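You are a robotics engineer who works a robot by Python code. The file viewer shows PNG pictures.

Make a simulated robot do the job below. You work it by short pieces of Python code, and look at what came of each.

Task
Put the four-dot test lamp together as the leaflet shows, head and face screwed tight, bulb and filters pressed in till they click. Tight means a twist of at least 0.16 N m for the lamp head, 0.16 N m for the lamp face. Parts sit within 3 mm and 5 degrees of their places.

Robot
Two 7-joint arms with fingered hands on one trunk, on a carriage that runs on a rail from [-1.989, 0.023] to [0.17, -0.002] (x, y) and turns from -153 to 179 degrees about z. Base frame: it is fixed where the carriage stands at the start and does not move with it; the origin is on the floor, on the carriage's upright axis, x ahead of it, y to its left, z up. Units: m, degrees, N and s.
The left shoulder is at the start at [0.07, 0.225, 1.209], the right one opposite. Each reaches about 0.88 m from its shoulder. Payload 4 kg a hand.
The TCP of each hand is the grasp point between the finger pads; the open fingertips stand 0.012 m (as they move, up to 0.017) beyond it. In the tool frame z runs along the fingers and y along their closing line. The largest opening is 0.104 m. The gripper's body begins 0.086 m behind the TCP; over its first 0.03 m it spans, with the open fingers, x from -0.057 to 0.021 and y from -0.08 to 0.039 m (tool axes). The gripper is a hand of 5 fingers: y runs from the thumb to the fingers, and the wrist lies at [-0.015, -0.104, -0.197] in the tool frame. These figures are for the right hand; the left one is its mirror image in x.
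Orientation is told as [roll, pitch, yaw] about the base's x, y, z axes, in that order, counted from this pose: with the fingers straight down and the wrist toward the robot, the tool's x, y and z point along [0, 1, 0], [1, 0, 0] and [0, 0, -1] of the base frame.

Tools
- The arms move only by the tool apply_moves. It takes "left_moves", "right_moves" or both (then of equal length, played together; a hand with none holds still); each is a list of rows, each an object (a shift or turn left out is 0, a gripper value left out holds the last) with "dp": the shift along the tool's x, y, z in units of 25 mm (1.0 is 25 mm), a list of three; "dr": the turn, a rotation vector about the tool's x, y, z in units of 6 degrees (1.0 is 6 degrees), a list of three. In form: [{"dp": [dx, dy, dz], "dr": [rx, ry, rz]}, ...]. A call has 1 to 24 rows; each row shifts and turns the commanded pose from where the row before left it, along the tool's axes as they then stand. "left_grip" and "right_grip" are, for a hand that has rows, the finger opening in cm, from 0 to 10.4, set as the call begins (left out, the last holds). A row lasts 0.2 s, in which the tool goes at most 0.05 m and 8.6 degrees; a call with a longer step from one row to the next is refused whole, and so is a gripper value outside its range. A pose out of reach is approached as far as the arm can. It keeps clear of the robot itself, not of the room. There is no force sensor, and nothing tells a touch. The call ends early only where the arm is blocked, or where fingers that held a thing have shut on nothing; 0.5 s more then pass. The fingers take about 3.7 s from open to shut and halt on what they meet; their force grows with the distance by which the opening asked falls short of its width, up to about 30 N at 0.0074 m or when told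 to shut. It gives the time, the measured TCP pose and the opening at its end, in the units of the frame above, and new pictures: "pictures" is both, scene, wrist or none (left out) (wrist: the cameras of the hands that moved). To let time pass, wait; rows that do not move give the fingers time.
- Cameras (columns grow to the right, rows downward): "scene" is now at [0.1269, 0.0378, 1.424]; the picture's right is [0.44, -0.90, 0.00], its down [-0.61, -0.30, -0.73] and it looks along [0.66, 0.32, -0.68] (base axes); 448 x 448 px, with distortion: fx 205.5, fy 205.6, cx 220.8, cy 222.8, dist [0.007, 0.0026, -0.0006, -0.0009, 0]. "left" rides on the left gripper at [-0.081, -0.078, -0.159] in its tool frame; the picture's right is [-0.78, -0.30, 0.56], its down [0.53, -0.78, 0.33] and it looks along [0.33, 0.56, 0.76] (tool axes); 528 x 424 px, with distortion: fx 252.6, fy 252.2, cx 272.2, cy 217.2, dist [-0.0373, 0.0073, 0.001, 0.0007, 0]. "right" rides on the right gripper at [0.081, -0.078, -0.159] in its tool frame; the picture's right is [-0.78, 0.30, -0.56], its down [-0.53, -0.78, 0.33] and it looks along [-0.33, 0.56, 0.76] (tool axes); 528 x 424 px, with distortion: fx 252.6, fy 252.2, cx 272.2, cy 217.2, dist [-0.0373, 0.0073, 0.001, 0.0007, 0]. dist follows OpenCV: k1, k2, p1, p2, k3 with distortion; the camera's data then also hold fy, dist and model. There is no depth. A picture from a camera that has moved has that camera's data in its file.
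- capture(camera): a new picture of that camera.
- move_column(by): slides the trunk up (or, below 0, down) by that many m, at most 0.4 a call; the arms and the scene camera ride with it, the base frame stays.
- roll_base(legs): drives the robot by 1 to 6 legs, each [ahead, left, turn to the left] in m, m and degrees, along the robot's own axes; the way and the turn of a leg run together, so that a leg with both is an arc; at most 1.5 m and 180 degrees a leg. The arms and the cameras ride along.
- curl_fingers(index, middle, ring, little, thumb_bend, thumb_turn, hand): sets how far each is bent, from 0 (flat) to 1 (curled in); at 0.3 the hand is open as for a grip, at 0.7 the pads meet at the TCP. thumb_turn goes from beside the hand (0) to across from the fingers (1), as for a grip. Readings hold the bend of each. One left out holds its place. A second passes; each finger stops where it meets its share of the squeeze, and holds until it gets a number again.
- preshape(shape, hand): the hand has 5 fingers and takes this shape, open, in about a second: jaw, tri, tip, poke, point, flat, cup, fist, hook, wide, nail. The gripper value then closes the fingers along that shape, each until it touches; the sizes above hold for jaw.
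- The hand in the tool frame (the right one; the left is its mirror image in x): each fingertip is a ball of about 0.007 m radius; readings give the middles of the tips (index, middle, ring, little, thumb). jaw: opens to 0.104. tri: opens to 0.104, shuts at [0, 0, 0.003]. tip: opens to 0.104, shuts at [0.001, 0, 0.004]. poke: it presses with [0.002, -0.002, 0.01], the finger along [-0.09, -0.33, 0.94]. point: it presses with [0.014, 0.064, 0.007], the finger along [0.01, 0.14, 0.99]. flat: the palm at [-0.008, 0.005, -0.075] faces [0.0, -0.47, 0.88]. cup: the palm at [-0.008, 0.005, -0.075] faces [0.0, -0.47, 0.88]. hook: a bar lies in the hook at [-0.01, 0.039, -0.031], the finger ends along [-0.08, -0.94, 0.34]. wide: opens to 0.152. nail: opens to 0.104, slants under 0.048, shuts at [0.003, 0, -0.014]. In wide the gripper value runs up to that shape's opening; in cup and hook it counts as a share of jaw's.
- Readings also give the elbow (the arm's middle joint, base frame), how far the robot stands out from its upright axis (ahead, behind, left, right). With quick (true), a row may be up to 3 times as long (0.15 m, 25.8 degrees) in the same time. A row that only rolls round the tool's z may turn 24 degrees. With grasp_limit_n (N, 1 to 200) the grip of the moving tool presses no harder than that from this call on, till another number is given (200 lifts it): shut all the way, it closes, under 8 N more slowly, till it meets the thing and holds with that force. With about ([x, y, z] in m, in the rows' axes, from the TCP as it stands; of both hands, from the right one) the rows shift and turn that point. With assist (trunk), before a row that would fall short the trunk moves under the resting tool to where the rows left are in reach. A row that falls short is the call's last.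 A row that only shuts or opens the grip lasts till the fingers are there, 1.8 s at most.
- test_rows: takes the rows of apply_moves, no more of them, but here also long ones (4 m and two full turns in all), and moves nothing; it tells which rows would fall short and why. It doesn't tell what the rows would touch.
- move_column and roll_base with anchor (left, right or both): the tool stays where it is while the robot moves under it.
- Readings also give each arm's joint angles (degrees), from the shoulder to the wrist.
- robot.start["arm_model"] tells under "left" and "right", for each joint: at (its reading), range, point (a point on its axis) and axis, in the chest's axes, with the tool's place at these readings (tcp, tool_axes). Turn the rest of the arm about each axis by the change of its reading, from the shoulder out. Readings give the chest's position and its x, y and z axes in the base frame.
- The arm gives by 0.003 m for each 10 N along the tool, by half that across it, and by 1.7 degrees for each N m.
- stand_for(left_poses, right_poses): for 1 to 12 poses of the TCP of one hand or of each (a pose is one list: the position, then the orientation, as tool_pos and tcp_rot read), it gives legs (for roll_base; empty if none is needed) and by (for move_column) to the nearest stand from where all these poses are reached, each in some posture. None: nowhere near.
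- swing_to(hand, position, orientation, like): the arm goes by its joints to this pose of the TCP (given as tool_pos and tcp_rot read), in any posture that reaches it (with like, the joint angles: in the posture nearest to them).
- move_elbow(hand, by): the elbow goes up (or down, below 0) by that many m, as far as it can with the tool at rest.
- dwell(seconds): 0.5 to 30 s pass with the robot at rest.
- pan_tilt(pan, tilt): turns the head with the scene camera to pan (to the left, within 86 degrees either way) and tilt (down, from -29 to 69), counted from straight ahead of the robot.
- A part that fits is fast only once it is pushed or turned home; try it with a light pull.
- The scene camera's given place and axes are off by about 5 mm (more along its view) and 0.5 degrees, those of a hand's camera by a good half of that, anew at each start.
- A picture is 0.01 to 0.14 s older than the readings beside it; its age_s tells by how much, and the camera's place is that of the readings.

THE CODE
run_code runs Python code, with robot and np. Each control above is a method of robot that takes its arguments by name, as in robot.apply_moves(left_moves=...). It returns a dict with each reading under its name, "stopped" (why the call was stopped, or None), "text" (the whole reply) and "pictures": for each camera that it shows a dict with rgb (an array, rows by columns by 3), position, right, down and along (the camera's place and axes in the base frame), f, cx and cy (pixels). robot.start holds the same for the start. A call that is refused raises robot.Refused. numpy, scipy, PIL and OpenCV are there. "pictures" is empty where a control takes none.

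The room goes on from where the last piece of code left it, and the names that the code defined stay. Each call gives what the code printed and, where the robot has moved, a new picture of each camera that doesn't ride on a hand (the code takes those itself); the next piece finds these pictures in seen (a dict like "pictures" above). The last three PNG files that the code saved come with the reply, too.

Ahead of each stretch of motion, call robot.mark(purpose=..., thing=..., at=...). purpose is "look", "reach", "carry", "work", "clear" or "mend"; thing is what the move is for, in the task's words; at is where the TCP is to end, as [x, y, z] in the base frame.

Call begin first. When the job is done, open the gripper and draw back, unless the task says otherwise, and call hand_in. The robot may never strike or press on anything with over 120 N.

Request:
begin()

```text
The code runs in /workdir/runs/start0.
clock: 0.0
left_tool_pos: [0.4257, 0.4576, 1.1146]
left_tcp_rot: [0.0, 0.1, 0.1]
left_gripper_width: 0.1035
left_shape: jaw
left_bend: [0.3, 0.3, 0.3, 0.3, 0.3, 0.97]
left_fingertips: [[-0.0066, 0.0575, 0.0025], [0.0103, 0.0589, 0.0035], [0.0276, 0.06, 0.0], [0.0426, 0.0569, -0.0192], [0.0005, -0.0591, 0.0015]]
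left_joint angles: [7.1, 66.8, 31.7, 119.6, 72.3, -99.4, 16.1]
left_elbow: [0.1049, 0.5431, 1.0866]
right_tool_pos: [0.5528, 0.0357, 1.1401]
right_tcp_rot: [0.0, 0.0, 0.0]
right_gripper_width: 0.1035
right_shape: jaw
right_bend: [0.3, 0.3, 0.3, 0.3, 0.3, 0.97]
right_fingertips: [[0.0057, 0.0577, 0.0032], [-0.0106, 0.0592, 0.0037], [-0.0282, 0.0586, 0.0002], [-0.0438, 0.0571, -0.0186], [-0.0002, -0.0595, 0.0024]]
right_joint angles: [105.9, 14.8, -86.6, 96.8, -110.4, 90.3, -98.7]
right_elbow: [0.3913, -0.2916, 1.3024]
trunk travel left (down, up): [-0.704, 0.236]
robot x, y, heading: [-0.0003, 0.0002, 0.1]
stands out: [0.628, 2.211, 0.613, 0.349]
chest position: [0.0004, -0.0009, 1.2082]
chest axes: [[1.0, 0.0, 0.0], [0.0, 1.0, 0.0], [0.0, 0.0, 1.0]]
head pan, tilt: [26.2, 42.8]
at 0 s; pictures: scene
```

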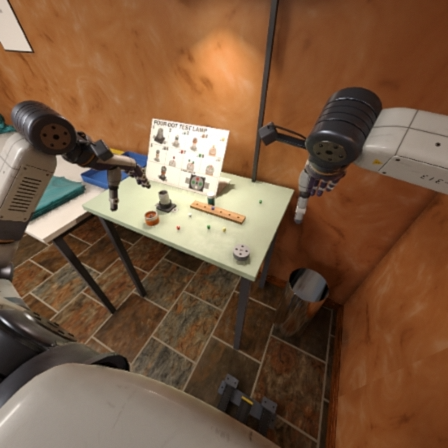

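```python
import numpy as np, cv2
from PIL import Image
print(robot.start.keys())
print(robot.start['arm_model'])
P={}
for c in ['scene','left','right']:
    r=robot.capture(camera=c)
    p=r['pictures'][c]; P[c]=p
    print(c,{k:v for k,v in p.items() if k!='rgb'})
    im=Image.fromarray(p['rgb'])
    if c=='scene':
        im=im.crop((80,100,300,290)).resize((1320,1140),Image.BICUBIC)
    else: im=im.resize((1056,848),Image.BICUBIC)
    im.save(c+'.png')
```

```text
dict_keys(['stopped', 'text', 'clock', 'left_tool_pos', 'left_tcp_rot', 'left_gripper_width', 'left_shape', 'left_bend', 'left_fingertips', 'left_joint angles', 'left_elbow', 'right_tool_pos', 'right_tcp_rot', 'right_gripper_width', 'right_shape', 'right_bend', 'right_fingertips', 'right_joint angles', 'right_elbow', 'trunk travel left (down, up)', 'robot x, y, heading', 'stands out', 'chest position', 'chest axes', 'head pan, tilt', 'pictures', 'arm_model'])
{'left': {'at': [7.1, 66.76, 31.7, 119.56, 72.28, -99.44, 16.05], 'range': [[-66.0, 170.0], [-23.0, 147.0], [-147.0, 147.0], [2.0, 144.0], [-164.0, 164.0], [-115.0, 115.0], [-172.0, 172.0]], 'point': [[0.07, 0.155, 0.0], [0.07, 0.225, 0.0], [0.075, 0.3187, -0.0399], [0.1023, 0.5415, -0.1215], [0.1783, 0.5316, -0.0507], [0.3215, 0.4723, 0.102], [0.3546, 0.4723, 0.058]], 'axis': [[0.0, -1.0, 0.0], [0.9923, 0.0, 0.1237], [-0.0488, -0.9188, 0.3916], [0.6181, -0.3358, -0.7108], [-0.6584, 0.2729, -0.7015], [-0.2209, -0.961, -0.1665], [-0.6018, 0.0, 0.7986]], 'slides': [False, False, False, False, False, False, False], 'tcp': [0.426, 0.4573, -0.0953], 'tool_axes': [[0.0001, 1.0, 0.0001], [1.0, -0.0001, 0.0], [0.0, 0.0001, -1.0]]}, 'right': {'at': [105.94, 14.82, -86.55, 96.76, -110.42, 90.32, -98.73], 'range': [[-66.0, 170.0], [-23.0, 147.0], [-147.0, 147.0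], [2.0, 144.0], [-164.0, 164.0], [-115.0, 115.0], [-172.0, 172.0]], 'point': [[0.07, -0.155, 0.0], [0.07, -0.225, 0.0], [0.1648, -0.2511, 0.0271], [0.3906, -0.2926, 0.0928], [0.4217, -0.1942, 0.1082], [0.4474, 0.0208, 0.1291], [0.4805, 0.0208, 0.0851]], 'axis': [[0.0, -1.0, 0.0], [0.2746, 0.0, -0.9616], [0.9296, -0.2557, 0.2655], [-0.2889, -0.0581, 0.9556], [0.118, 0.9884, 0.0958], [-0.7896, 0.1519, -0.5946], [0.6015, 0.0, -0.7988]], 'slides': [False, False, False, False, False, False, False], 'tcp': [0.5517, 0.0358, -0.0682], 'tool_axes': [[0.0001, 1.0, 0.0], [1.0, -0.0001, -0.0003], [-0.0003, 0.0, -1.0]]}}
scene {'position': array([0.1269, 0.0378, 1.424 ]), 'right': array([ 0.4413, -0.8973,  0.    ]), 'down': array([-0.6092, -0.2996, -0.7342]), 'along': array([ 0.6589,  0.324 , -0.6789]), 'f': 205.5, 'cx': 220.8, 'cy': 222.8, 'fy': 205.6, 'dist': array([ 0.007 ,  0.0026, -0.0006, -0.0009,  0.    ]), 'model': 'radial', 'age_s': 0.044}
left {'position': array([0.3464, 0.377 , 1.2735]), 'right': array([-0.2966, -0.7768, -0.5555]), 'down': array([-0.7771,  0.5344, -0.3324]), 'along': array([ 0.5551,  0.3331, -0.7622]), 'f': 252.6, 'cx': 272.2, 'cy': 217.2, 'fy': 252.2, 'dist': array([-0.0373,  0.0073,  0.001 ,  0.0007,  0.    ]), 'model': 'radial', 'age_s': 0.022}
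right {'position': array([0.4738, 0.1172, 1.2993]), 'right': array([ 0.2955, -0.7767,  0.5563]), 'down': array([-0.7772, -0.5341, -0.3328]), 'along': array([ 0.5556, -0.334 , -0.7615]), 'f': 252.6, 'cx': 272.2, 'cy': 217.2, 'fy': 252.2, 'dist': array([-0.0373,  0.0073,  0.001 ,  0.0007,  0.    ]), 'model': 'radial', 'age_s': 0.021}
at 0 s; pictures: scene.png, left.png, right.png
```

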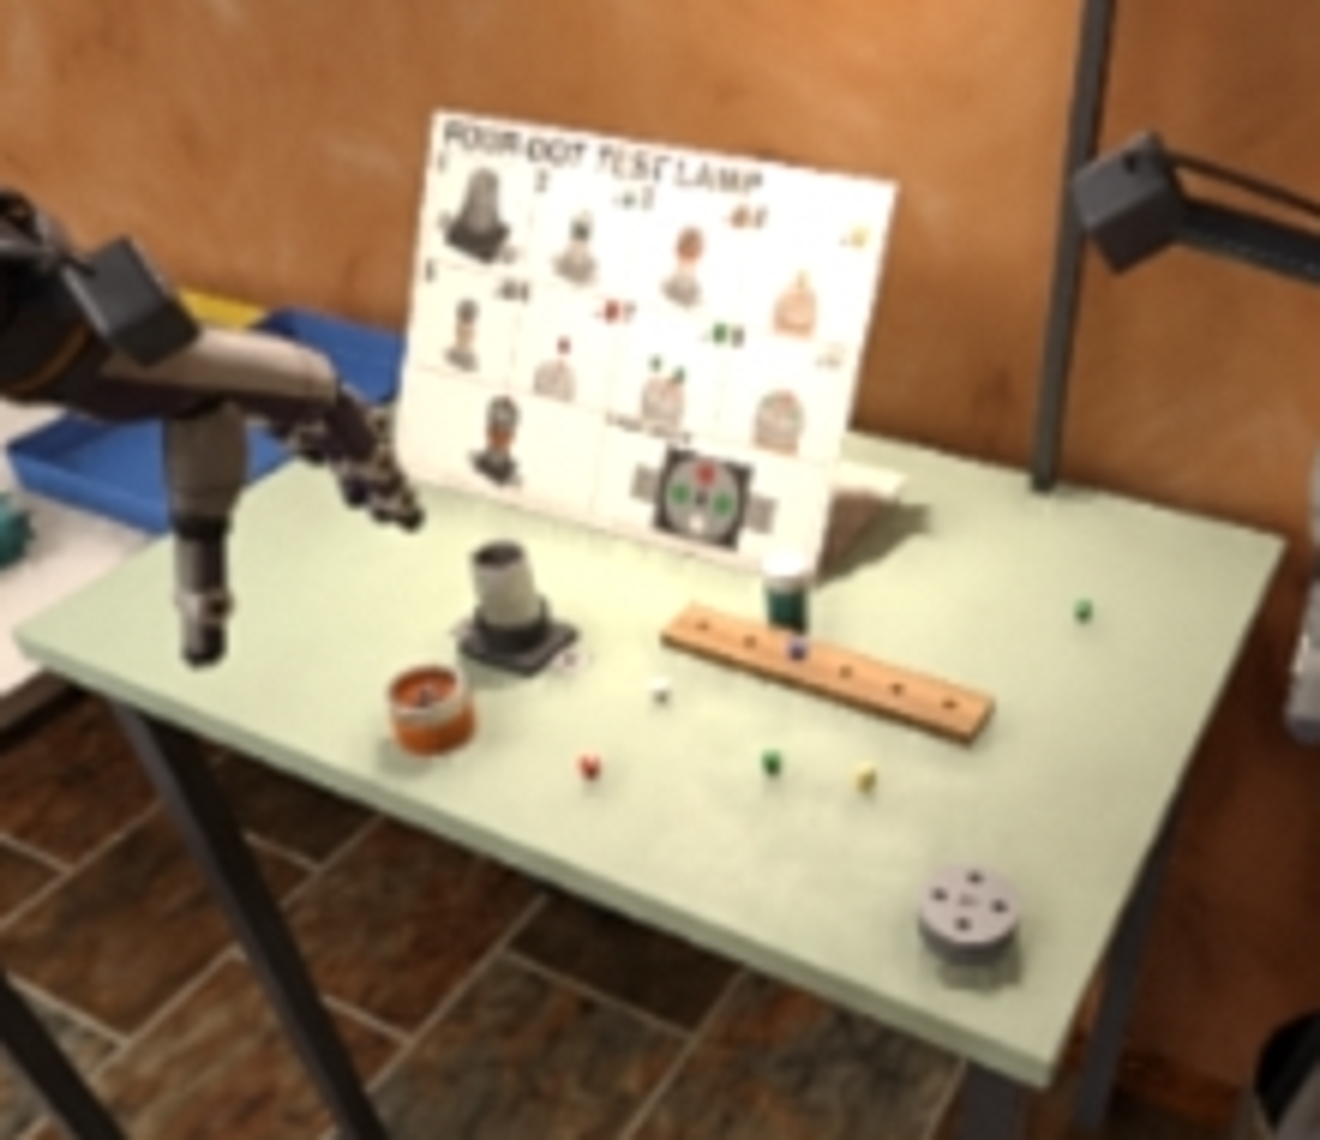

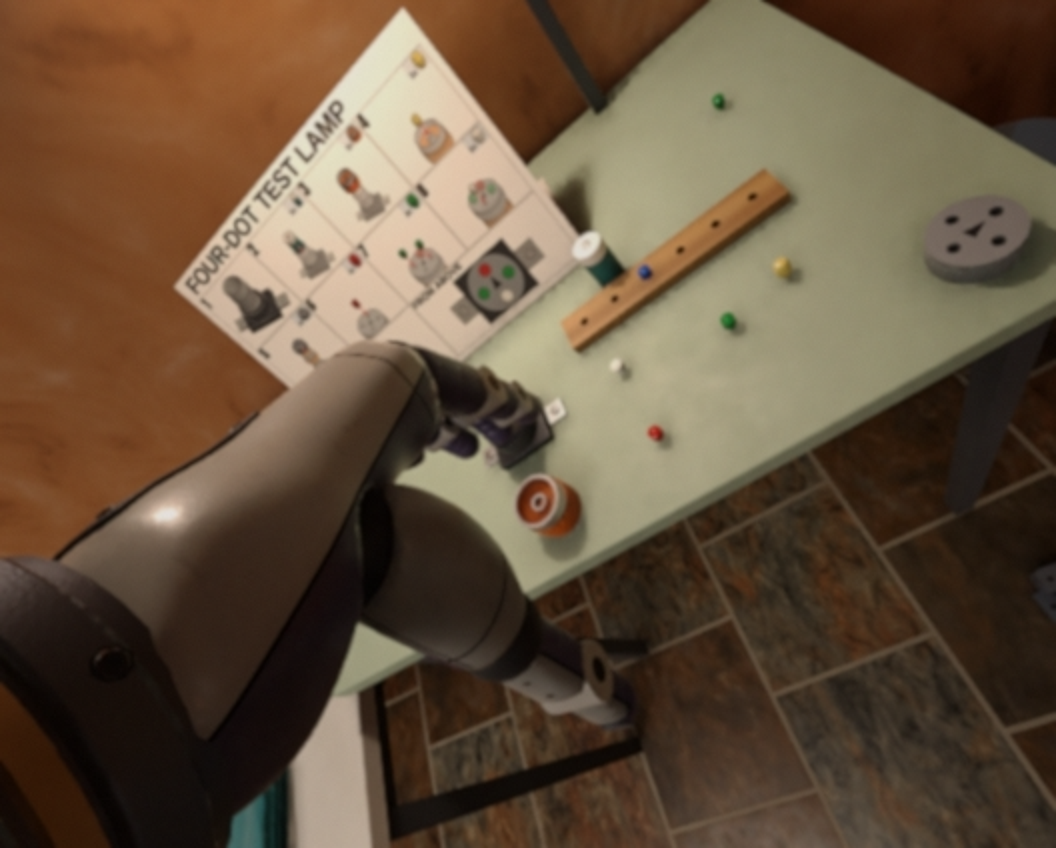

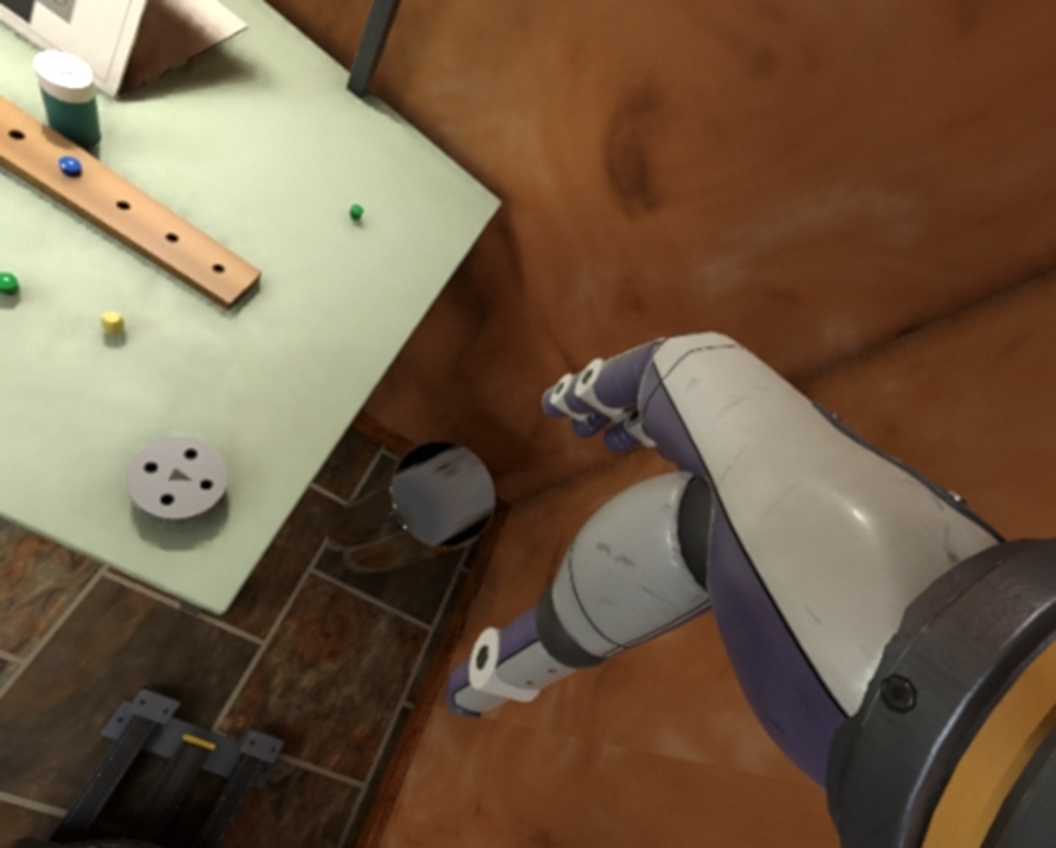

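```python
from scipy.spatial.transform import Rotation as Rot
from scipy.optimize import least_squares
def cap(c,n=6):
    acc=[]
    for i in range(n):
        p=robot.capture(camera=c)['pictures'][c]; acc.append(p['rgb'].astype(np.float32))
    p=dict(p); p['rgbf']=np.mean(acc,0); p['rgb']=np.clip(p['rgbf']+.5,0,255).astype(np.uint8); p['sd']=np.std(acc,0).mean()
    return p
def Kof(p): return np.array([[p['f'],0,p['cx']],[0,p['fy'],p['cy']],[0,0,1.]])
def Rof(p): return np.array([p['right'],p['down'],p['along']])
def ray(p,uv):
    x=cv2.undistortPoints(np.array(uv,float).reshape(1,1,2),Kof(p),np.array(p['dist'],float)).ravel()
    d=Rof(p).T@np.array([x[0],x[1],1]); return np.array(p['position'],float),d/np.linalg.norm(d)
def proj(p,X):
    X=np.array(X,float); sh=X.shape[:-1]
    c=(X.reshape(-1,3)-p['position'])@Rof(p).T
    x=c[:,0]/c[:,2];y=c[:,1]/c[:,2];r2=x*x+y*y;k1,k2,p1,p2,k3=p['dist']
    s=1+k1*r2+k2*r2**2+k3*r2**3
    xd=x*s+2*p1*x*y+p2*(r2+2*x*x); yd=y*s+p1*(r2+2*y*y)+2*p2*x*y
    return np.stack([xd*p['f']+p['cx'],yd*p['fy']+p['cy']],-1).reshape(sh+(2,))
def onz(p,uv,z):
    o,d=ray(p,uv); return o+d*(z-o[2])/d[2]
def tri(obs):
    A=np.zeros((3,3));b=np.zeros(3);rs=[ray(p,uv) for p,uv in obs]
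    for o,d in rs:
        M=np.eye(3)-np.outer(d,d);A+=M;b+=M@o
    X=np.linalg.solve(A,b)
    return X,[round(float(np.linalg.norm(np.cross(X-o,d)))*1000,1) for o,d in rs]
def crop(p,c,h,s,grid=True,gamma=1.0):
    hw,hh=(h,h) if np.isscalar(h) else h
    x0=int(round(c[0]-hw));y0=int(round(c[1]-hh))
    M=np.array([[s,0,-x0*s],[0,s,-y0*s]],float)
    src=p['rgb'] if gamma==1 else (255*(p['rgb']/255.)**gamma).astype(np.uint8)
    im=cv2.warpAffine(src,M,(int(2*hw*s),int(2*hh*s)),flags=cv2.INTER_CUBIC)
    if grid:
        st=10 if hw<=70 else 20
        for x in range(-(-x0//st)*st,x0+2*hw,st):
            X=int((x-x0)*s); cv2.line(im,(X,0),(X,8),(255,0,255),1); cv2.putText(im,str(x),(X-12,20),0,0.38,(255,0,255),1)
        for y in range(-(-y0//st)*st,y0+2*hh,st):
            Y=int((y-y0)*s); cv2.line(im,(0,Y),(8,Y),(255,0,255),1); cv2.putText(im,str(y),(10,Y+4),0,0.38,(255,0,255),1)
    return im
def save(im,n): Image.fromarray(im).save(n)
np.set_printoptions(precision=4,suppress=True,linewidth=160)
S0=cap('scene',10);L0=cap('left',10);R0=cap('right',10)
print(S0['sd'],L0['sd'],R0['sd'])
def sc(x,y): return (80+(x+.5)/6-.5,100+(y+.5)/6-.5)
def h2(x,y): return ((x+.5)/2-.5,(y+.5)/2-.5)
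pts={'green_far':[(S0,sc(1083,609)),(L0,h2(718,101)),(R0,h2(356,212))],
'yellow':[(S0,sc(865,774)),(L0,h2(782,266)),(R0,h2(112,321))],
'green':[(S0,sc(771,762)),(L0,h2(728,321)),(R0,h2(6,283))],
'blue':[(S0,sc(797,650)),(L0,h2(645,272)),(R0,h2(70,165))],
'red':[(S0,sc(589,766)),(L0,h2(655,433))],
'white':[(S0,sc(659,688)),(L0,h2(616,366))],
'face':[(S0,sc(968,901)),(L0,h2(975,230)),(R0,h2(178,476))],
'head':[(S0,sc(428,692)),(L0,h2(538,501))],
'batt':[(S0,sc(786,566)),(L0,h2(588,246)),(R0,h2(63,69))],
'hole6':[(S0,sc(949,704)),(L0,h2(752,197)),(R0,h2(218,268))],
'tabcorner_far':[(S0,sc(1285,540)),(R0,h2(501,203))],
'tabcorner_near':[(S0,sc(1050,1062)),(R0,h2(225,612))],
'leafTL':[(S0,sc(436,110)),(L0,h2(174,287))],
'leafTR':[(S0,sc(897,183)),(L0,h2(404,7))],
'leafBR':[(S0,sc(815,586)),(R0,h2(114,95))],
}
for k,o in pts.items(): print(k,*tri(o))
save(crop(L0,(190,100),(110,100),6),'a.png')
```

```text
0.70698255 4.2773166 3.9331632
green_far [0.8818 0.2141 0.8697] [8.0, 2.9, 7.7]
yellow [0.6445 0.2831 0.8711] [6.1, 1.7, 7.1]
green [0.631  0.3454 0.8673] [6.4, 1.2, 7.2]
blue [0.7329 0.3803 0.8775] [7.8, 1.1, 8.0]
red [0.5826 0.4542 0.8514] [0.2, 0.2]
white [0.6752 0.4575 0.8495] [1.3, 1.3]
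face [0.565  0.1792 0.8833] [4.8, 2.8, 6.9]
head [0.5827 0.5885 0.8644] [1.9, 1.9]
batt [0.7741 0.411  0.9164] [9.4, 0.9, 8.9]
hole6 [0.7317 0.2609 0.8723] [6.7, 2.1, 7.3]
tabcorner_far [1.1995 0.1019 0.7655] [1.0, 1.0]
tabcorner_near [0.5064 0.1058 0.8451] [2.9, 2.9]
leafTL [0.9668 0.8349 1.1173] [8.3, 8.3]
leafTR [0.9791 0.418  1.1179] [6.3, 6.3]
leafBR [0.8246 0.4161 0.8642] [10.1, 10.1]
at 0 s; pictures: a.png
```

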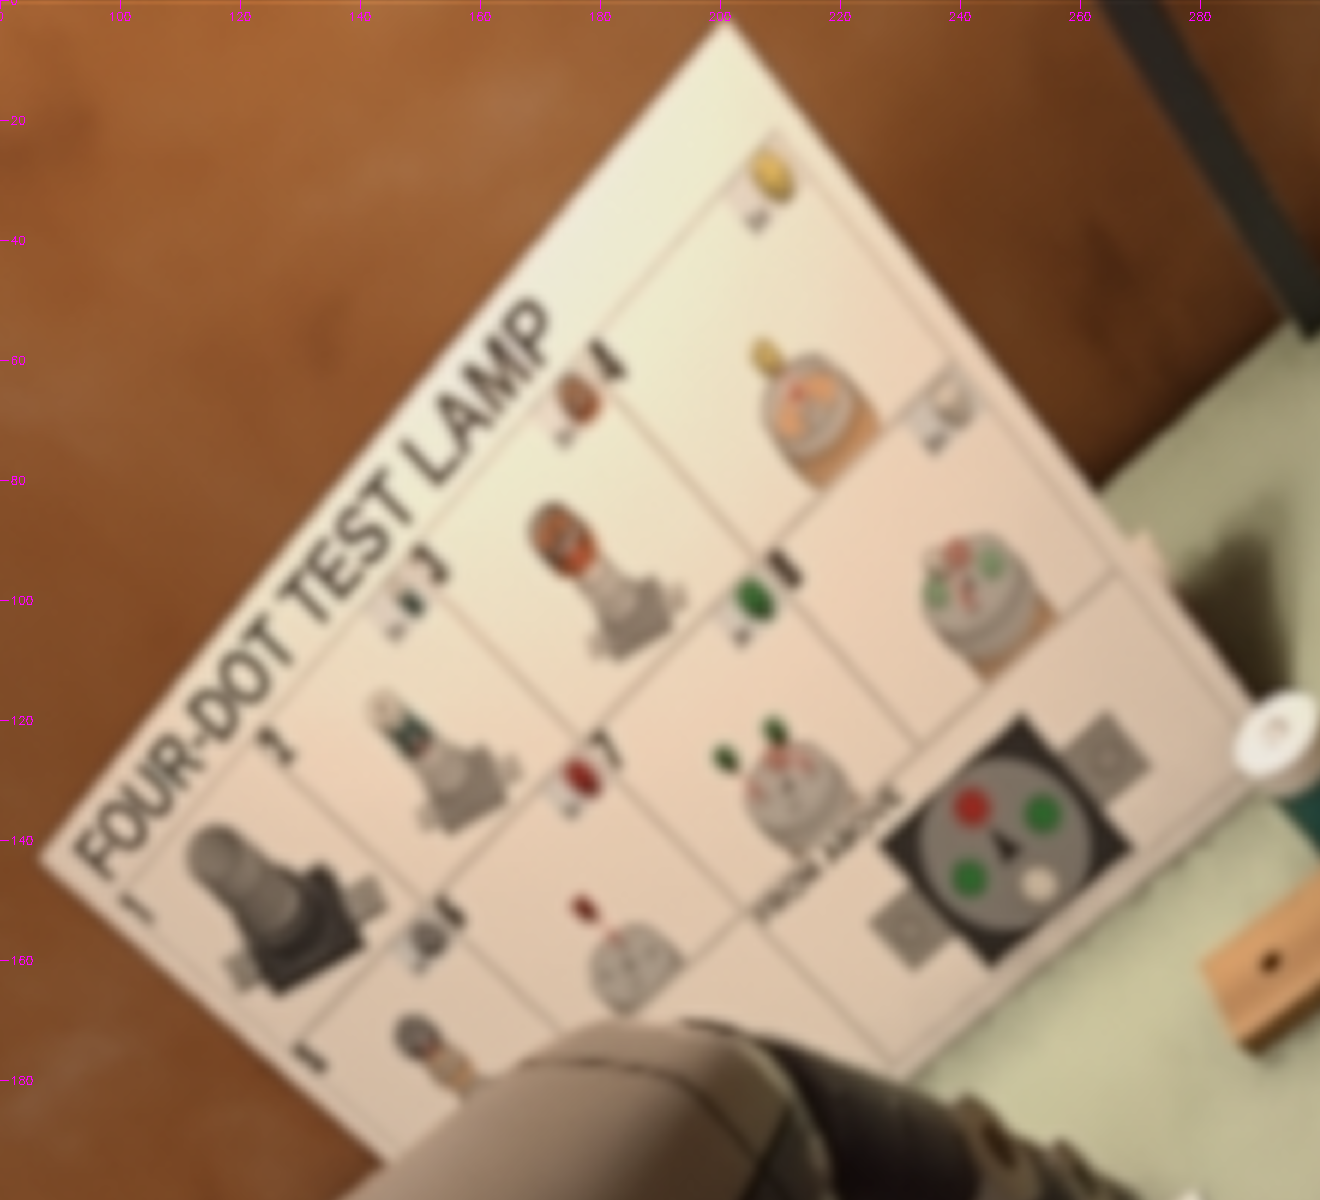

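```python
L0=cap('left',30)
src=np.float32([[86.5,143],[201.5,2.5],[296,124],[197,226]])
# use leaflet plane from homography by lines: approximate
src=np.float32([[86.5,143],[201.5,2.5],[293,124],[192,226]])
dst=np.float32([[0,0],[1400,0],[1400,1050],[0,1050]])
H=cv2.getPerspectiveTransform(src,dst)
def sharp(f,s=1.0,it=15):
    f=f.astype(np.float32)+1; u=f.copy()
    for i in range(it):
        u=u*cv2.GaussianBlur(f/(cv2.GaussianBlur(u,(0,0),s)+1e-6),(0,0),s)
    return np.clip(u,0,255)
sh=sharp(L0['rgbf'],0.9,25)
im=cv2.warpPerspective(sh,H,(1400,1050),flags=cv2.INTER_CUBIC)
save(np.clip(im,0,255).astype(np.uint8),'a.png')
Ls=dict(L0);Ls['rgb']=sh.astype(np.uint8)
save(crop(Ls,(325,190),(85,85),7),'b.png')
save(crop(R0,(100,145),(100,130),5),'c.png')
```

```text
at 0 s; pictures: a.png, b.png, c.png
```

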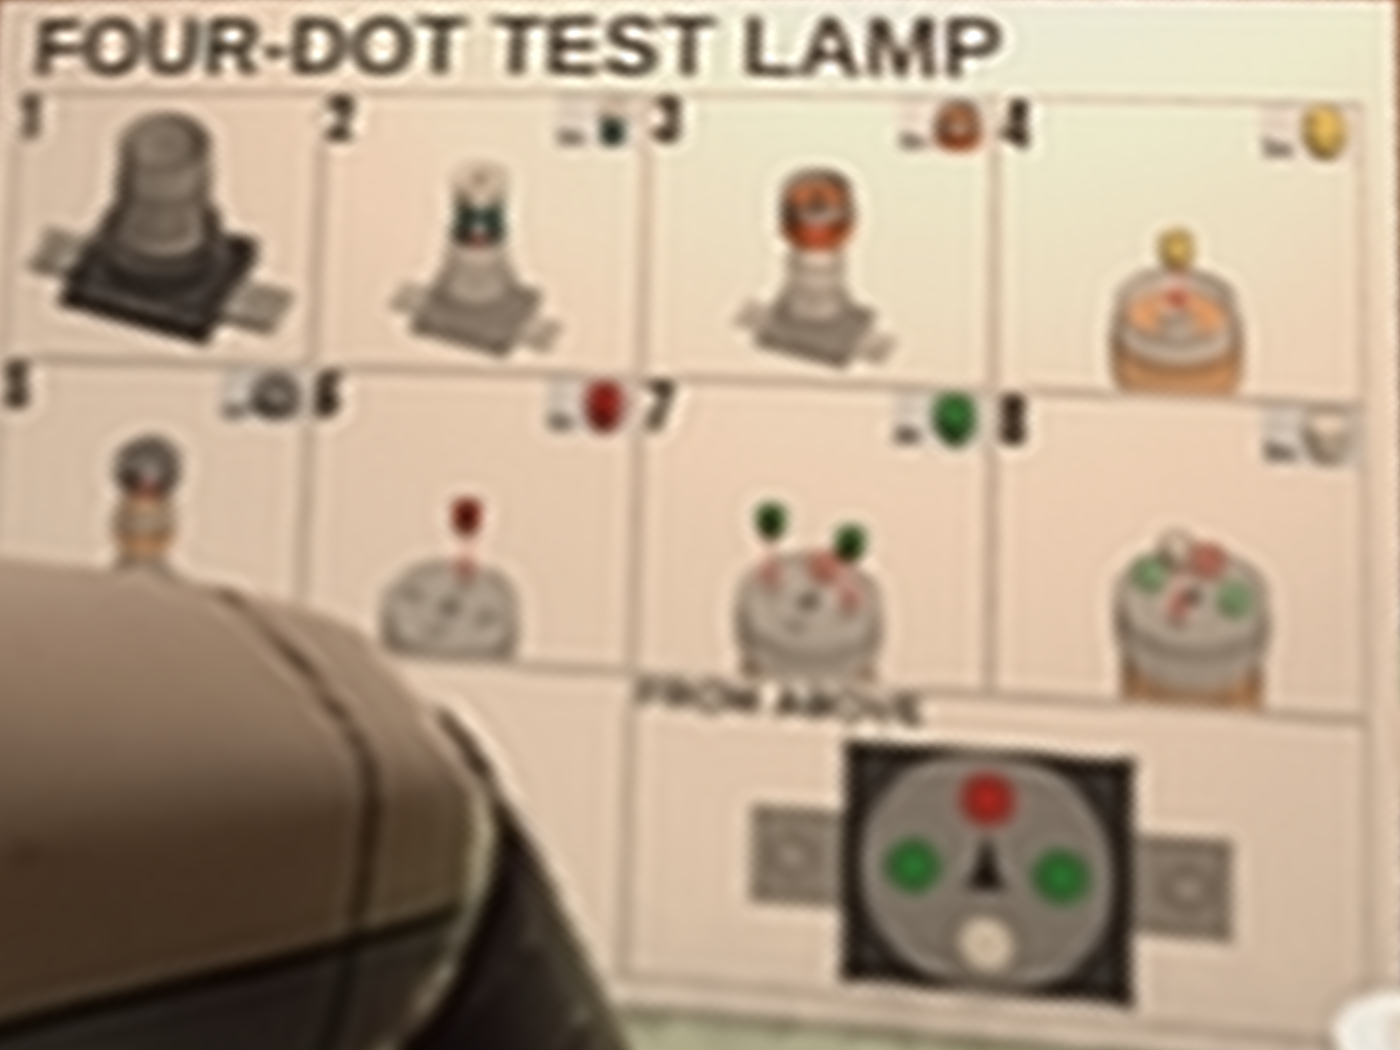

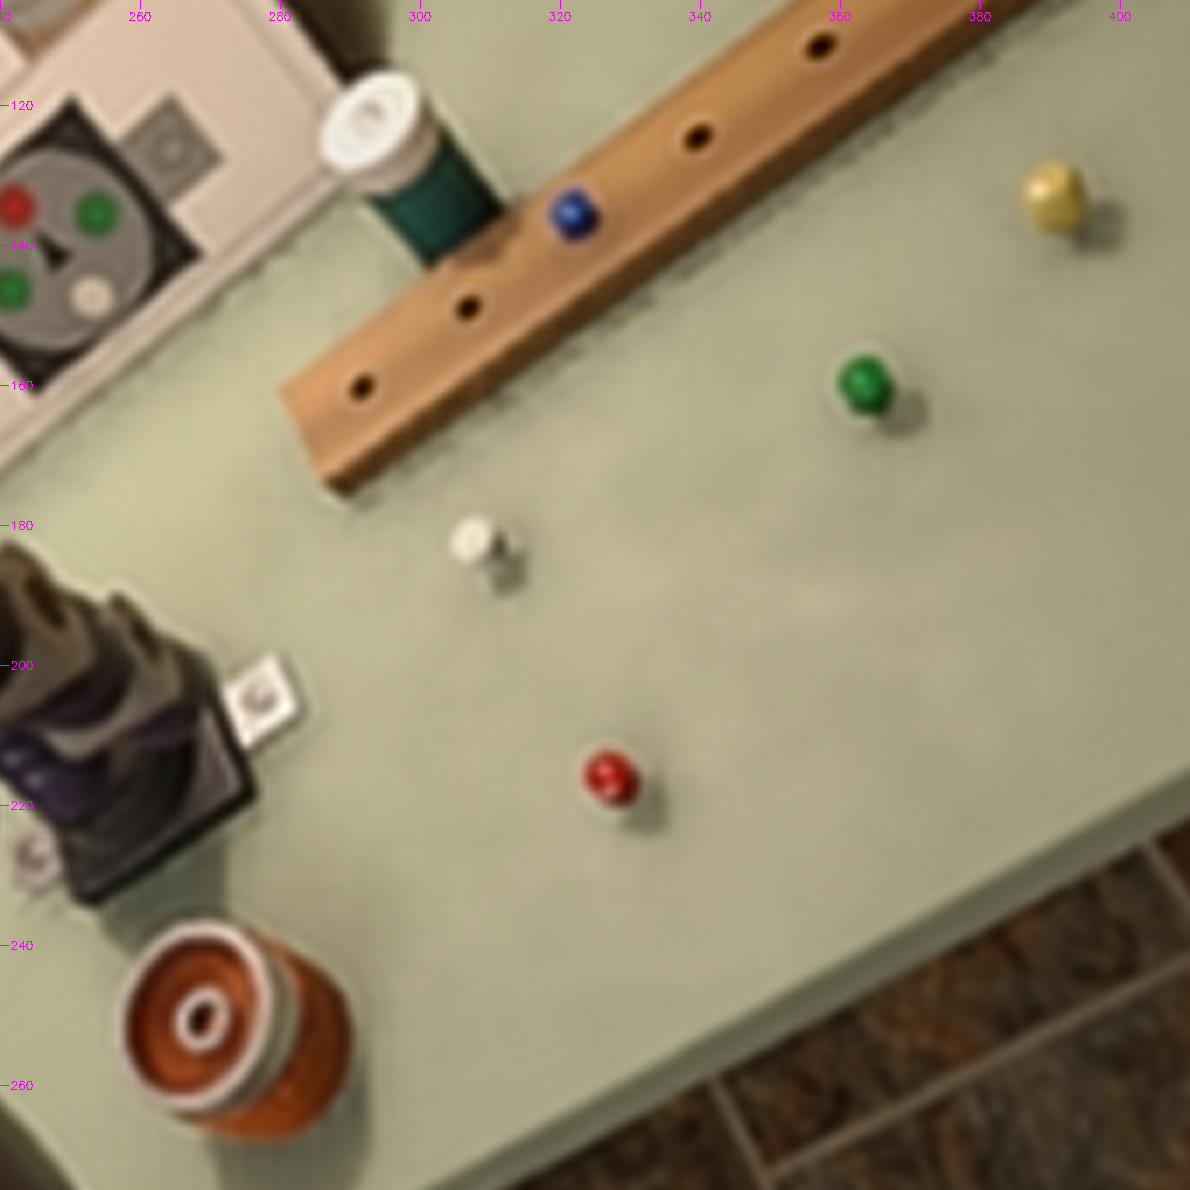

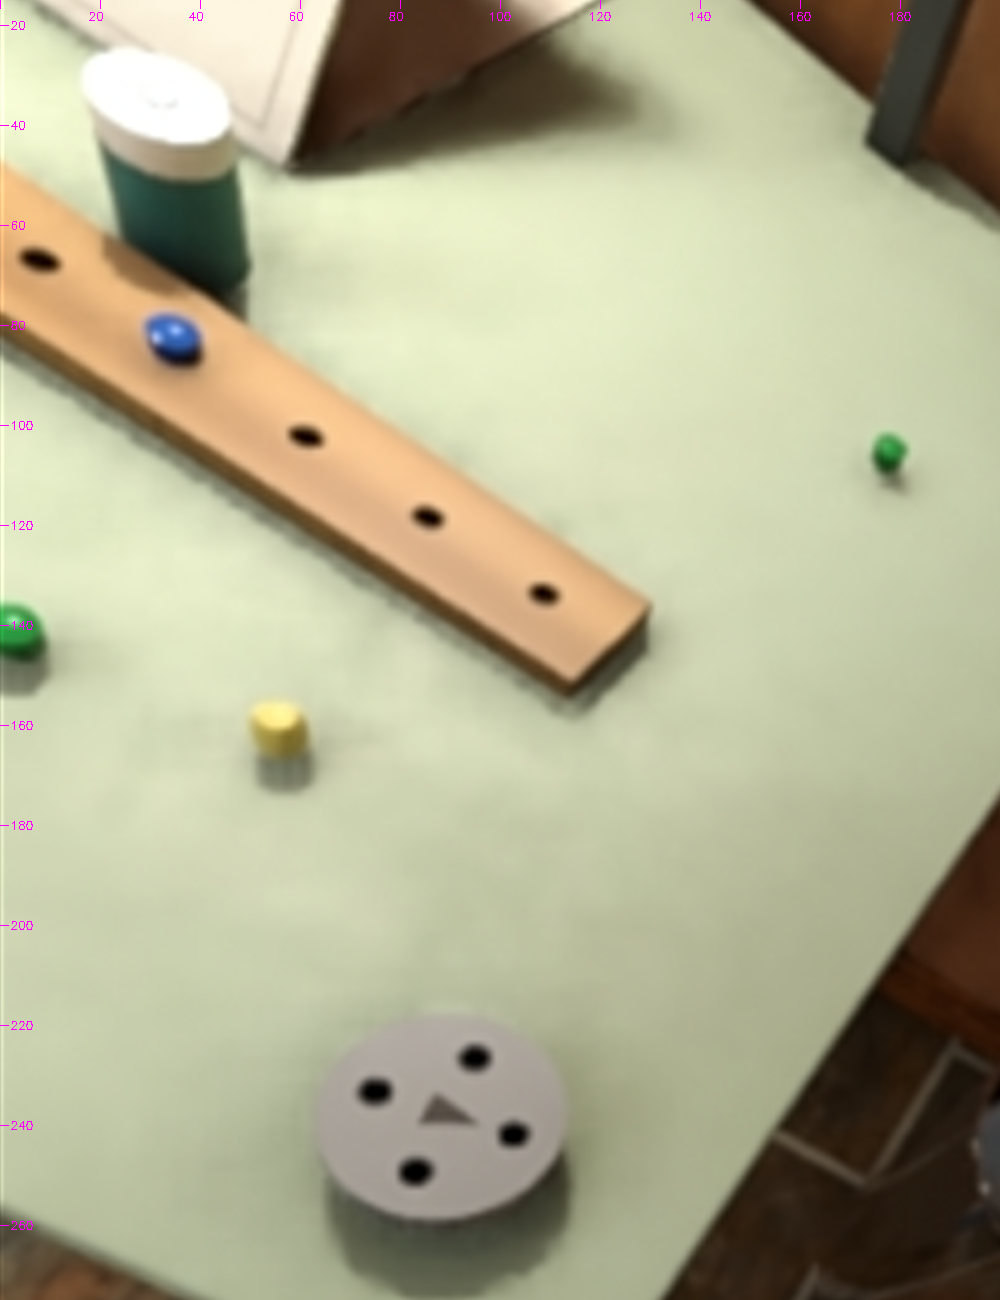

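```python
R0=cap('right',20)
Ss=dict(S0);Ss['rgb']=sharp(S0['rgbf'],0.7,15).astype(np.uint8)
save(crop(Ss,(200,225),(70,50),10),'a.png')
save(crop(L0,(440,100),(88,70),7),'b.png')
save(cv2.resize(S0['rgb'],None,fx=2.5,fy=2.5,interpolation=cv2.INTER_CUBIC),'c.png')
```

```text
at 0 s; pictures: a.png, b.png, c.png
```

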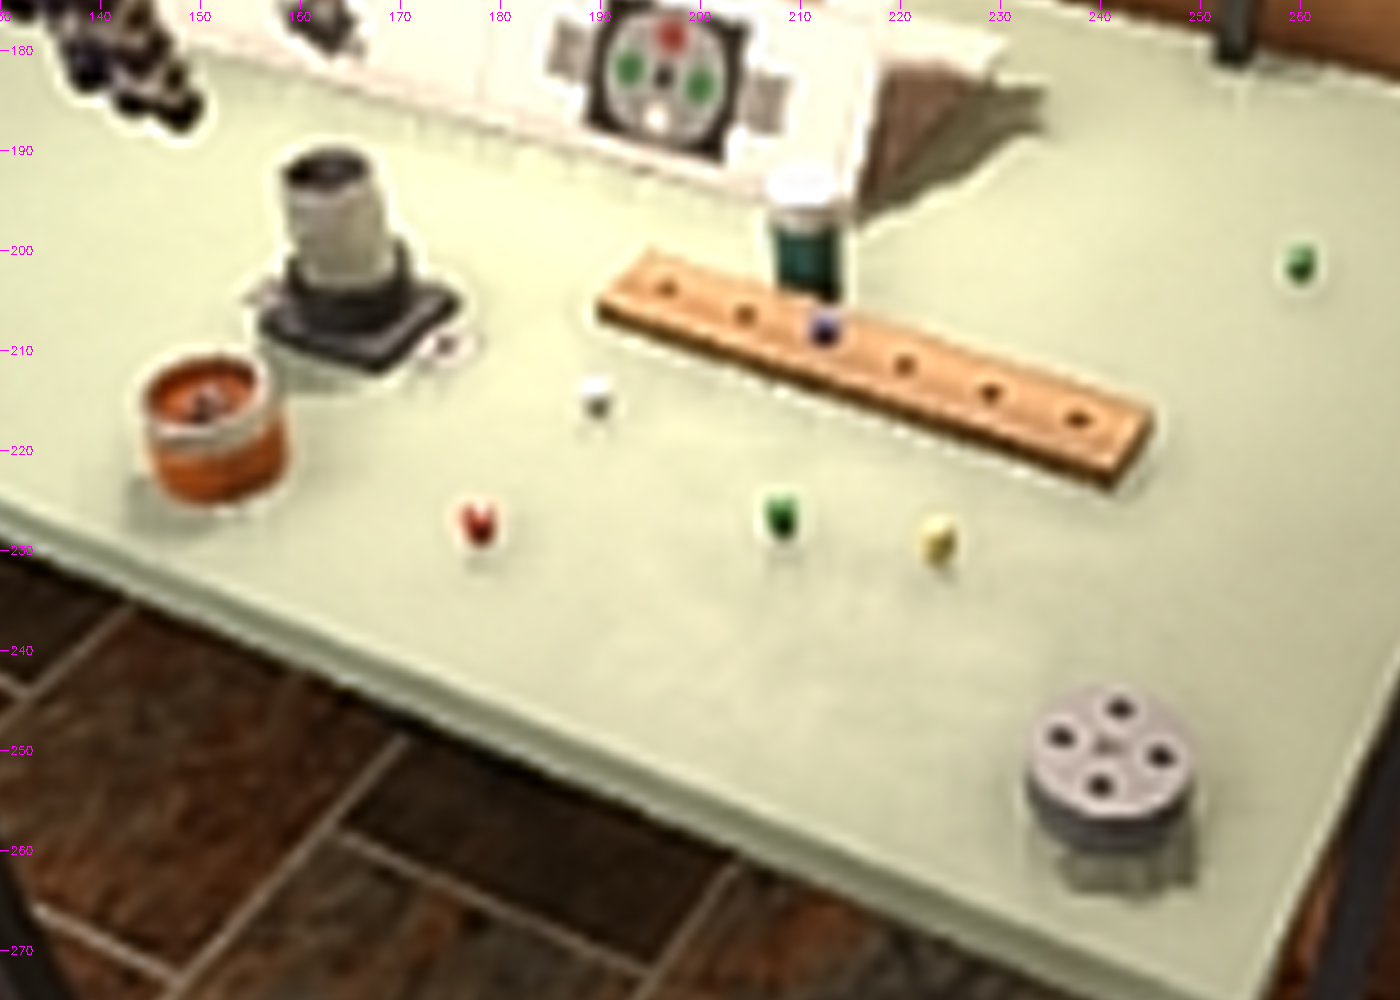

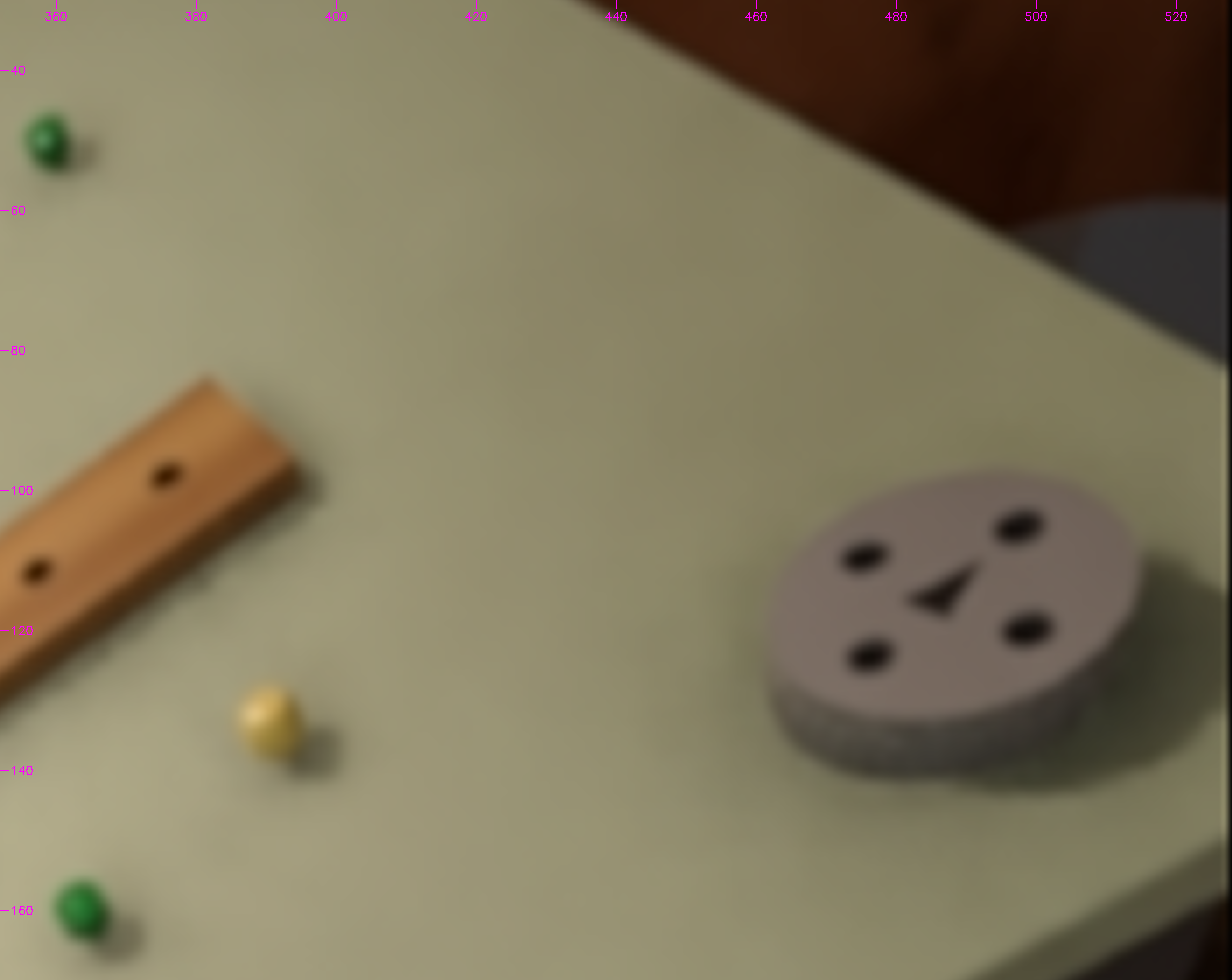

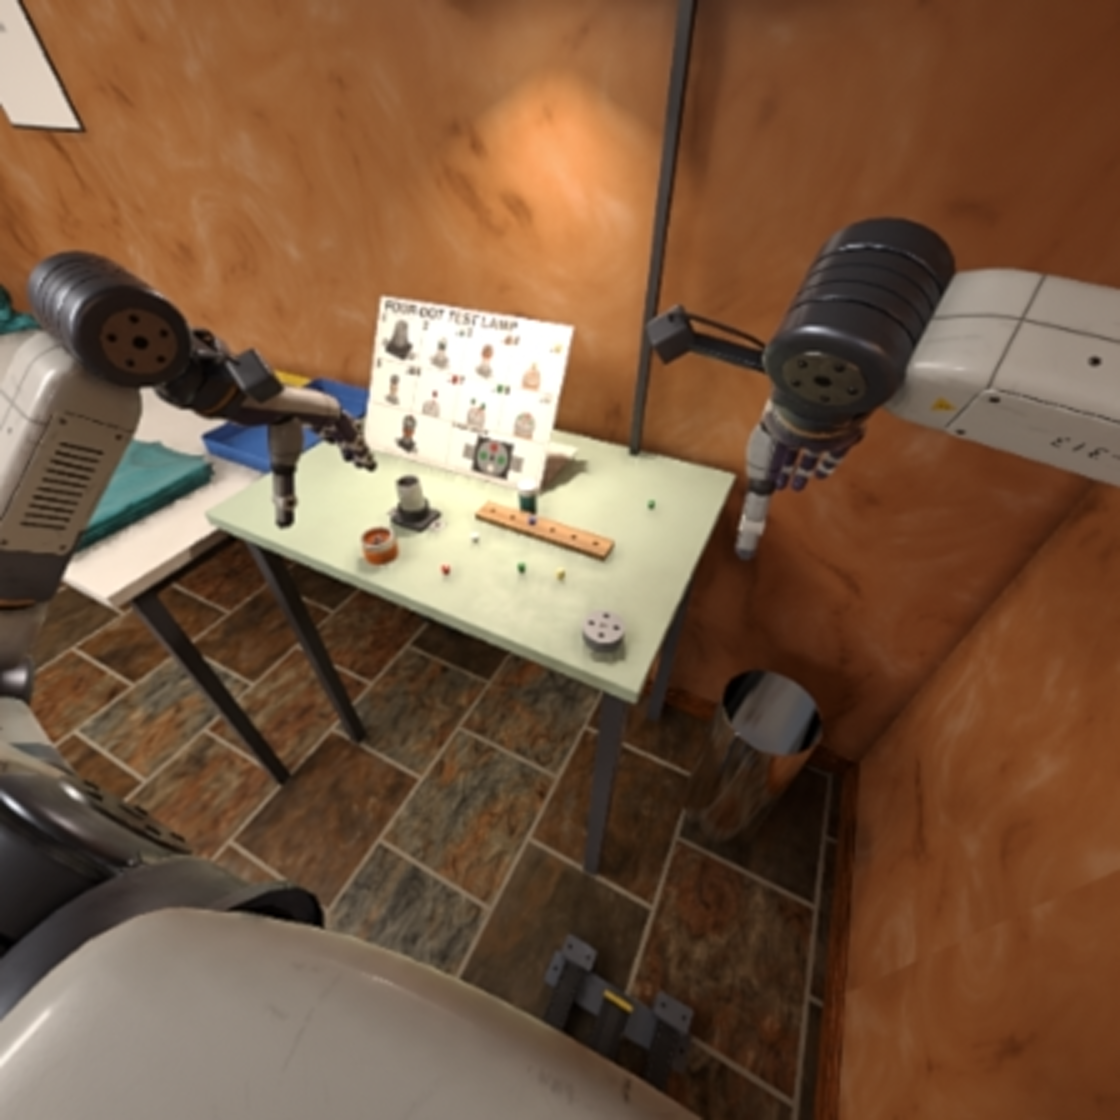

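```python
def blob(p,uv,r=4,sign=-1,it=3):
    g=p['rgbf'].mean(2); uv=np.array(uv,float)
    for i in range(it):
        x0,y0=int(round(uv[0])),int(round(uv[1])); R=int(np.ceil(r))+2
        yy,xx=np.mgrid[max(0,y0-R):min(g.shape[0],y0+R+1),max(0,x0-R):min(g.shape[1],x0+R+1)]
        v=g[yy,xx]*sign; d=np.hypot(xx-uv[0],yy-uv[1])
        bg=np.median(v[(d>r-1)&(d<=r+0.5)]); pk=v[d<=r].max()
        w=np.clip(v-(bg+0.25*(pk-bg)),0,None)*(d<=r)
        uv=np.array([(w*xx).sum(),(w*yy).sum()])/w.sum()
    return uv
PICS={'S0':('scene',S0),'L0':('left',L0),'R0':('right',R0)}
OBS=[]
def add(pic,name,uv,r=None,sig=0.25):
    p=PICS[pic][1]
    if r: uv=blob(p,uv,r)
    OBS[:]=[o for o in OBS if not(o[0]==pic and o[1]==name)]
    OBS.append((pic,name,np.array(uv,float),sig))
f=lambda x,y:(130+x/10,175+y/10)
for n,uv in dict(h1=f(668,289),h2=f(745,315),h4=f(905,365),h5=f(991,392),h6=f(1078,419),fa=f(1161,756),fb=f(1120,709),fc=f(1061,737),fd=f(1100,785),screwR=f(446,345)).items(): add('S0',n,uv,2.3)
for n,uv in dict(g2=f(1301,264),g1=f(782,517),ye=f(939,542),red=f(479,524),blue=f(825,328),sock=f(205,402)).items(): add('S0',n,uv,None,0.5)
f=lambda x,y:(240+x/7,105+y/7)
for n,uv in dict(h1=f(362,386),h2=f(468,307),h4=f(698,137),h5=f(820,46),screwR=f(259,699),sock=f(202,1018)).items(): add('L0',n,uv,3.5)
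for n,uv in dict(g1=f(865,385),ye=f(1055,198),red=f(610,778),blue=f(574,214)).items(): add('L0',n,uv,None,0.5)
f=lambda x,y:(352+x/7,30+y/7)
for n,uv in dict(h6=f(166,476),fa=f(1019,526),fb=f(864,556),fc=f(870,656),fd=f(1028,629)).items(): add('L0',n,uv,5)
add('L0','g2',f(48,142),None,0.5)
f=lambda x,y:(0+x/5,15+y/5)
for n,uv in dict(h2=f(40,260),h4=f(306,436),h5=f(428,516),h6=f(543,594),fa=f(513,1134),fb=f(474,1057),fc=f(375,1091),fd=f(415,1171)).items(): add('R0',n,uv,6)
for n,uv in dict(g2=f(889,453),ye=f(279,729),blue=f(173,339)).items(): add('R0',n,uv,None,0.5)
ZG=[['h1','h2','h4','h5','h6'],['fa','fb','fc','fd']]
CAL={c:np.zeros(6) for c in ['scene','left','right']}
PN={};PT={}
def corr(p,c,e=None,n=None):
    e=CAL[c] if e is None else e
    R=Rof(p); U,_,Vt=np.linalg.svd(R); R=U@Vt
    q=dict(p); q['position']=p['position']+R.T@e[:3]
    R=Rot.from_rotvec(e[3:]).as_matrix()@R
    if n is not None:
        q['position']=q['position']+n[:3]; R=R@Rot.from_rotvec(n[3:]).as_matrix().T
    q['right'],q['down'],q['along']=R
    return q
def C(name): 
    c,p=PICS[name]; return corr(p,c,None,PN.get(name))
def bundle(verbose=True,sn=(0.0005,0.08)):
    names=sorted({o[1] for o in OBS if sum(q[1]==o[1] for q in OBS)>1}); pics=sorted({o[0] for o in OBS}); cams=list(CAL)
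    for n in names:
        if n not in PT: PT[n]=tri([(C(o[0]),o[2]) for o in OBS if o[1]==n])[0]
    x0=np.concatenate([CAL[c] for c in cams]+[PN.get(p,np.zeros(6)) for p in pics]+[PT[n] for n in names])
    byp={p:[o for o in OBS if o[0]==p and o[1] in names] for p in pics}
    def un(x):
        return {c:x[6*i:6*i+6] for i,c in enumerate(cams)},{p:x[18+6*i:24+6*i] for i,p in enumerate(pics)},{n:x[18+6*len(pics)+3*i:21+6*len(pics)+3*i] for i,n in enumerate(names)}
    def res(x):
        E,N,X=un(x); r=[]
        for p in pics:
            c,pp=PICS[p]; q=corr(pp,c,E[c],N[p]); ob=byp[p]
            if ob: r.append(((proj(q,[X[o[1]] for o in ob])-np.array([o[2] for o in ob]))/np.array([o[3] for o in ob])[:,None]).ravel())
            r.append(N[p]/np.array([sn[0]]*3+[np.radians(sn[1])]*3))
        for c in cams:
            s=1 if c=='scene' else 0.6
            r.append(E[c]/(s*np.array([.004,.004,.007]+[np.radians(.4)]*3)))
        for g in ZG:
            z=np.array([X[n][2] for n in g if n in X])
            if len(z)>1: r.append((z-z.mean())/0.0001)
        return np.concatenate(r)
    s=least_squares(res,x0,x_scale=1e-3,loss='soft_l1',f_scale=2)
    E,N,X=un(s.x); CAL.update(E);PN.update(N);PT.update(X)
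    sd=un(np.sqrt(np.diag(np.linalg.inv(s.jac.T@s.jac))))
    if verbose:
        print('cost',s.cost,len(s.fun)-len(s.x))
        for c in cams: print(c,(E[c][:3]*1000).round(1),np.degrees(E[c][3:]).round(2),'+-',(sd[0][c][:3]*1000).round(1),np.degrees(sd[0][c][3:]).round(2))
        for n in names:
            if verbose is True or n in verbose: print(n,X[n],(sd[2][n]*1000).round(1))
        for o in OBS:
            if o[1] in X:
                d=proj(C(o[0]),X[o[1]])-o[2]
                if np.linalg.norm(d)>3*o[3]: print('outlier',o[0],o[1],d)
bundle()
q=C('S0')
print('barrel top on z',[(z,onz(q,(162.7,191.9),z)) for z in (0.91,0.92,0.93)])
print(tri([(C('S0'),(210.4,193.8)),(C('L0'),(292.9,122.3)),(C('R0'),(31.4,33.8))]))
```

```text
cost 9.25059304473591 47
scene [-3.4 -1.3 -4.6] [-0.57  0.23  0.24] +- [3.2 3.4 5.1] [0.27 0.24 0.25]
left [-0.4 -1.4  4.1] [ 0.06  0.07 -0.02] +- [2.2 2.2 3.1] [0.21 0.21 0.18]
right [ 0.2  1.8 -0. ] [0.14 0.03 0.09] +- [2.1 2.2 3.3] [0.22 0.21 0.19]
blue [0.728  0.3814 0.8854] [6.  3.2 7.1]
fa [0.5676 0.1655 0.8891] [3.7 2.2 6.4]
fb [0.5812 0.1859 0.8891] [3.9 2.2 6.4]
fc [0.561  0.1995 0.8891] [3.7 2.1 6.4]
fd [0.5473 0.1792 0.8891] [3.6 2.2 6.4]
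g1 [0.6286 0.3468 0.8743] [5.3 2.8 7.8]
g2 [0.8761 0.2176 0.8767] [8.4 2.6 7.7]
h1 [0.7288 0.4604 0.8797] [5.9 4.  7. ]
h2 [0.7287 0.4211 0.8797] [5.9 3.6 7. ]
h4 [0.7279 0.3422 0.8797] [5.8 2.8 7. ]
h5 [0.7277 0.3029 0.8797] [5.8 2.5 7. ]
h6 [0.7274 0.2634 0.8797] [5.8 2.3 7. ]
red [0.5727 0.4518 0.873 ] [4.9 4.  8.4]
screwR [0.6382 0.5228 0.9001] [6.2 5.2 8.4]
sock [0.5633 0.5728 0.8976] [5.7 6.7 9.8]
ye [0.6416 0.2857 0.8762] [4.7 2.4 6.9]
barrel top on z [(0.91, array([0.7032, 0.6208, 0.91  ])), (0.92, array([0.692 , 0.6096, 0.92  ])), (0.93, array([0.6808, 0.5983, 0.93  ]))]
(array([0.7707, 0.4132, 0.9231]), [0.9, 0.3, 1.0])
at 0 s; pictures: none, as the robot has not moved
```

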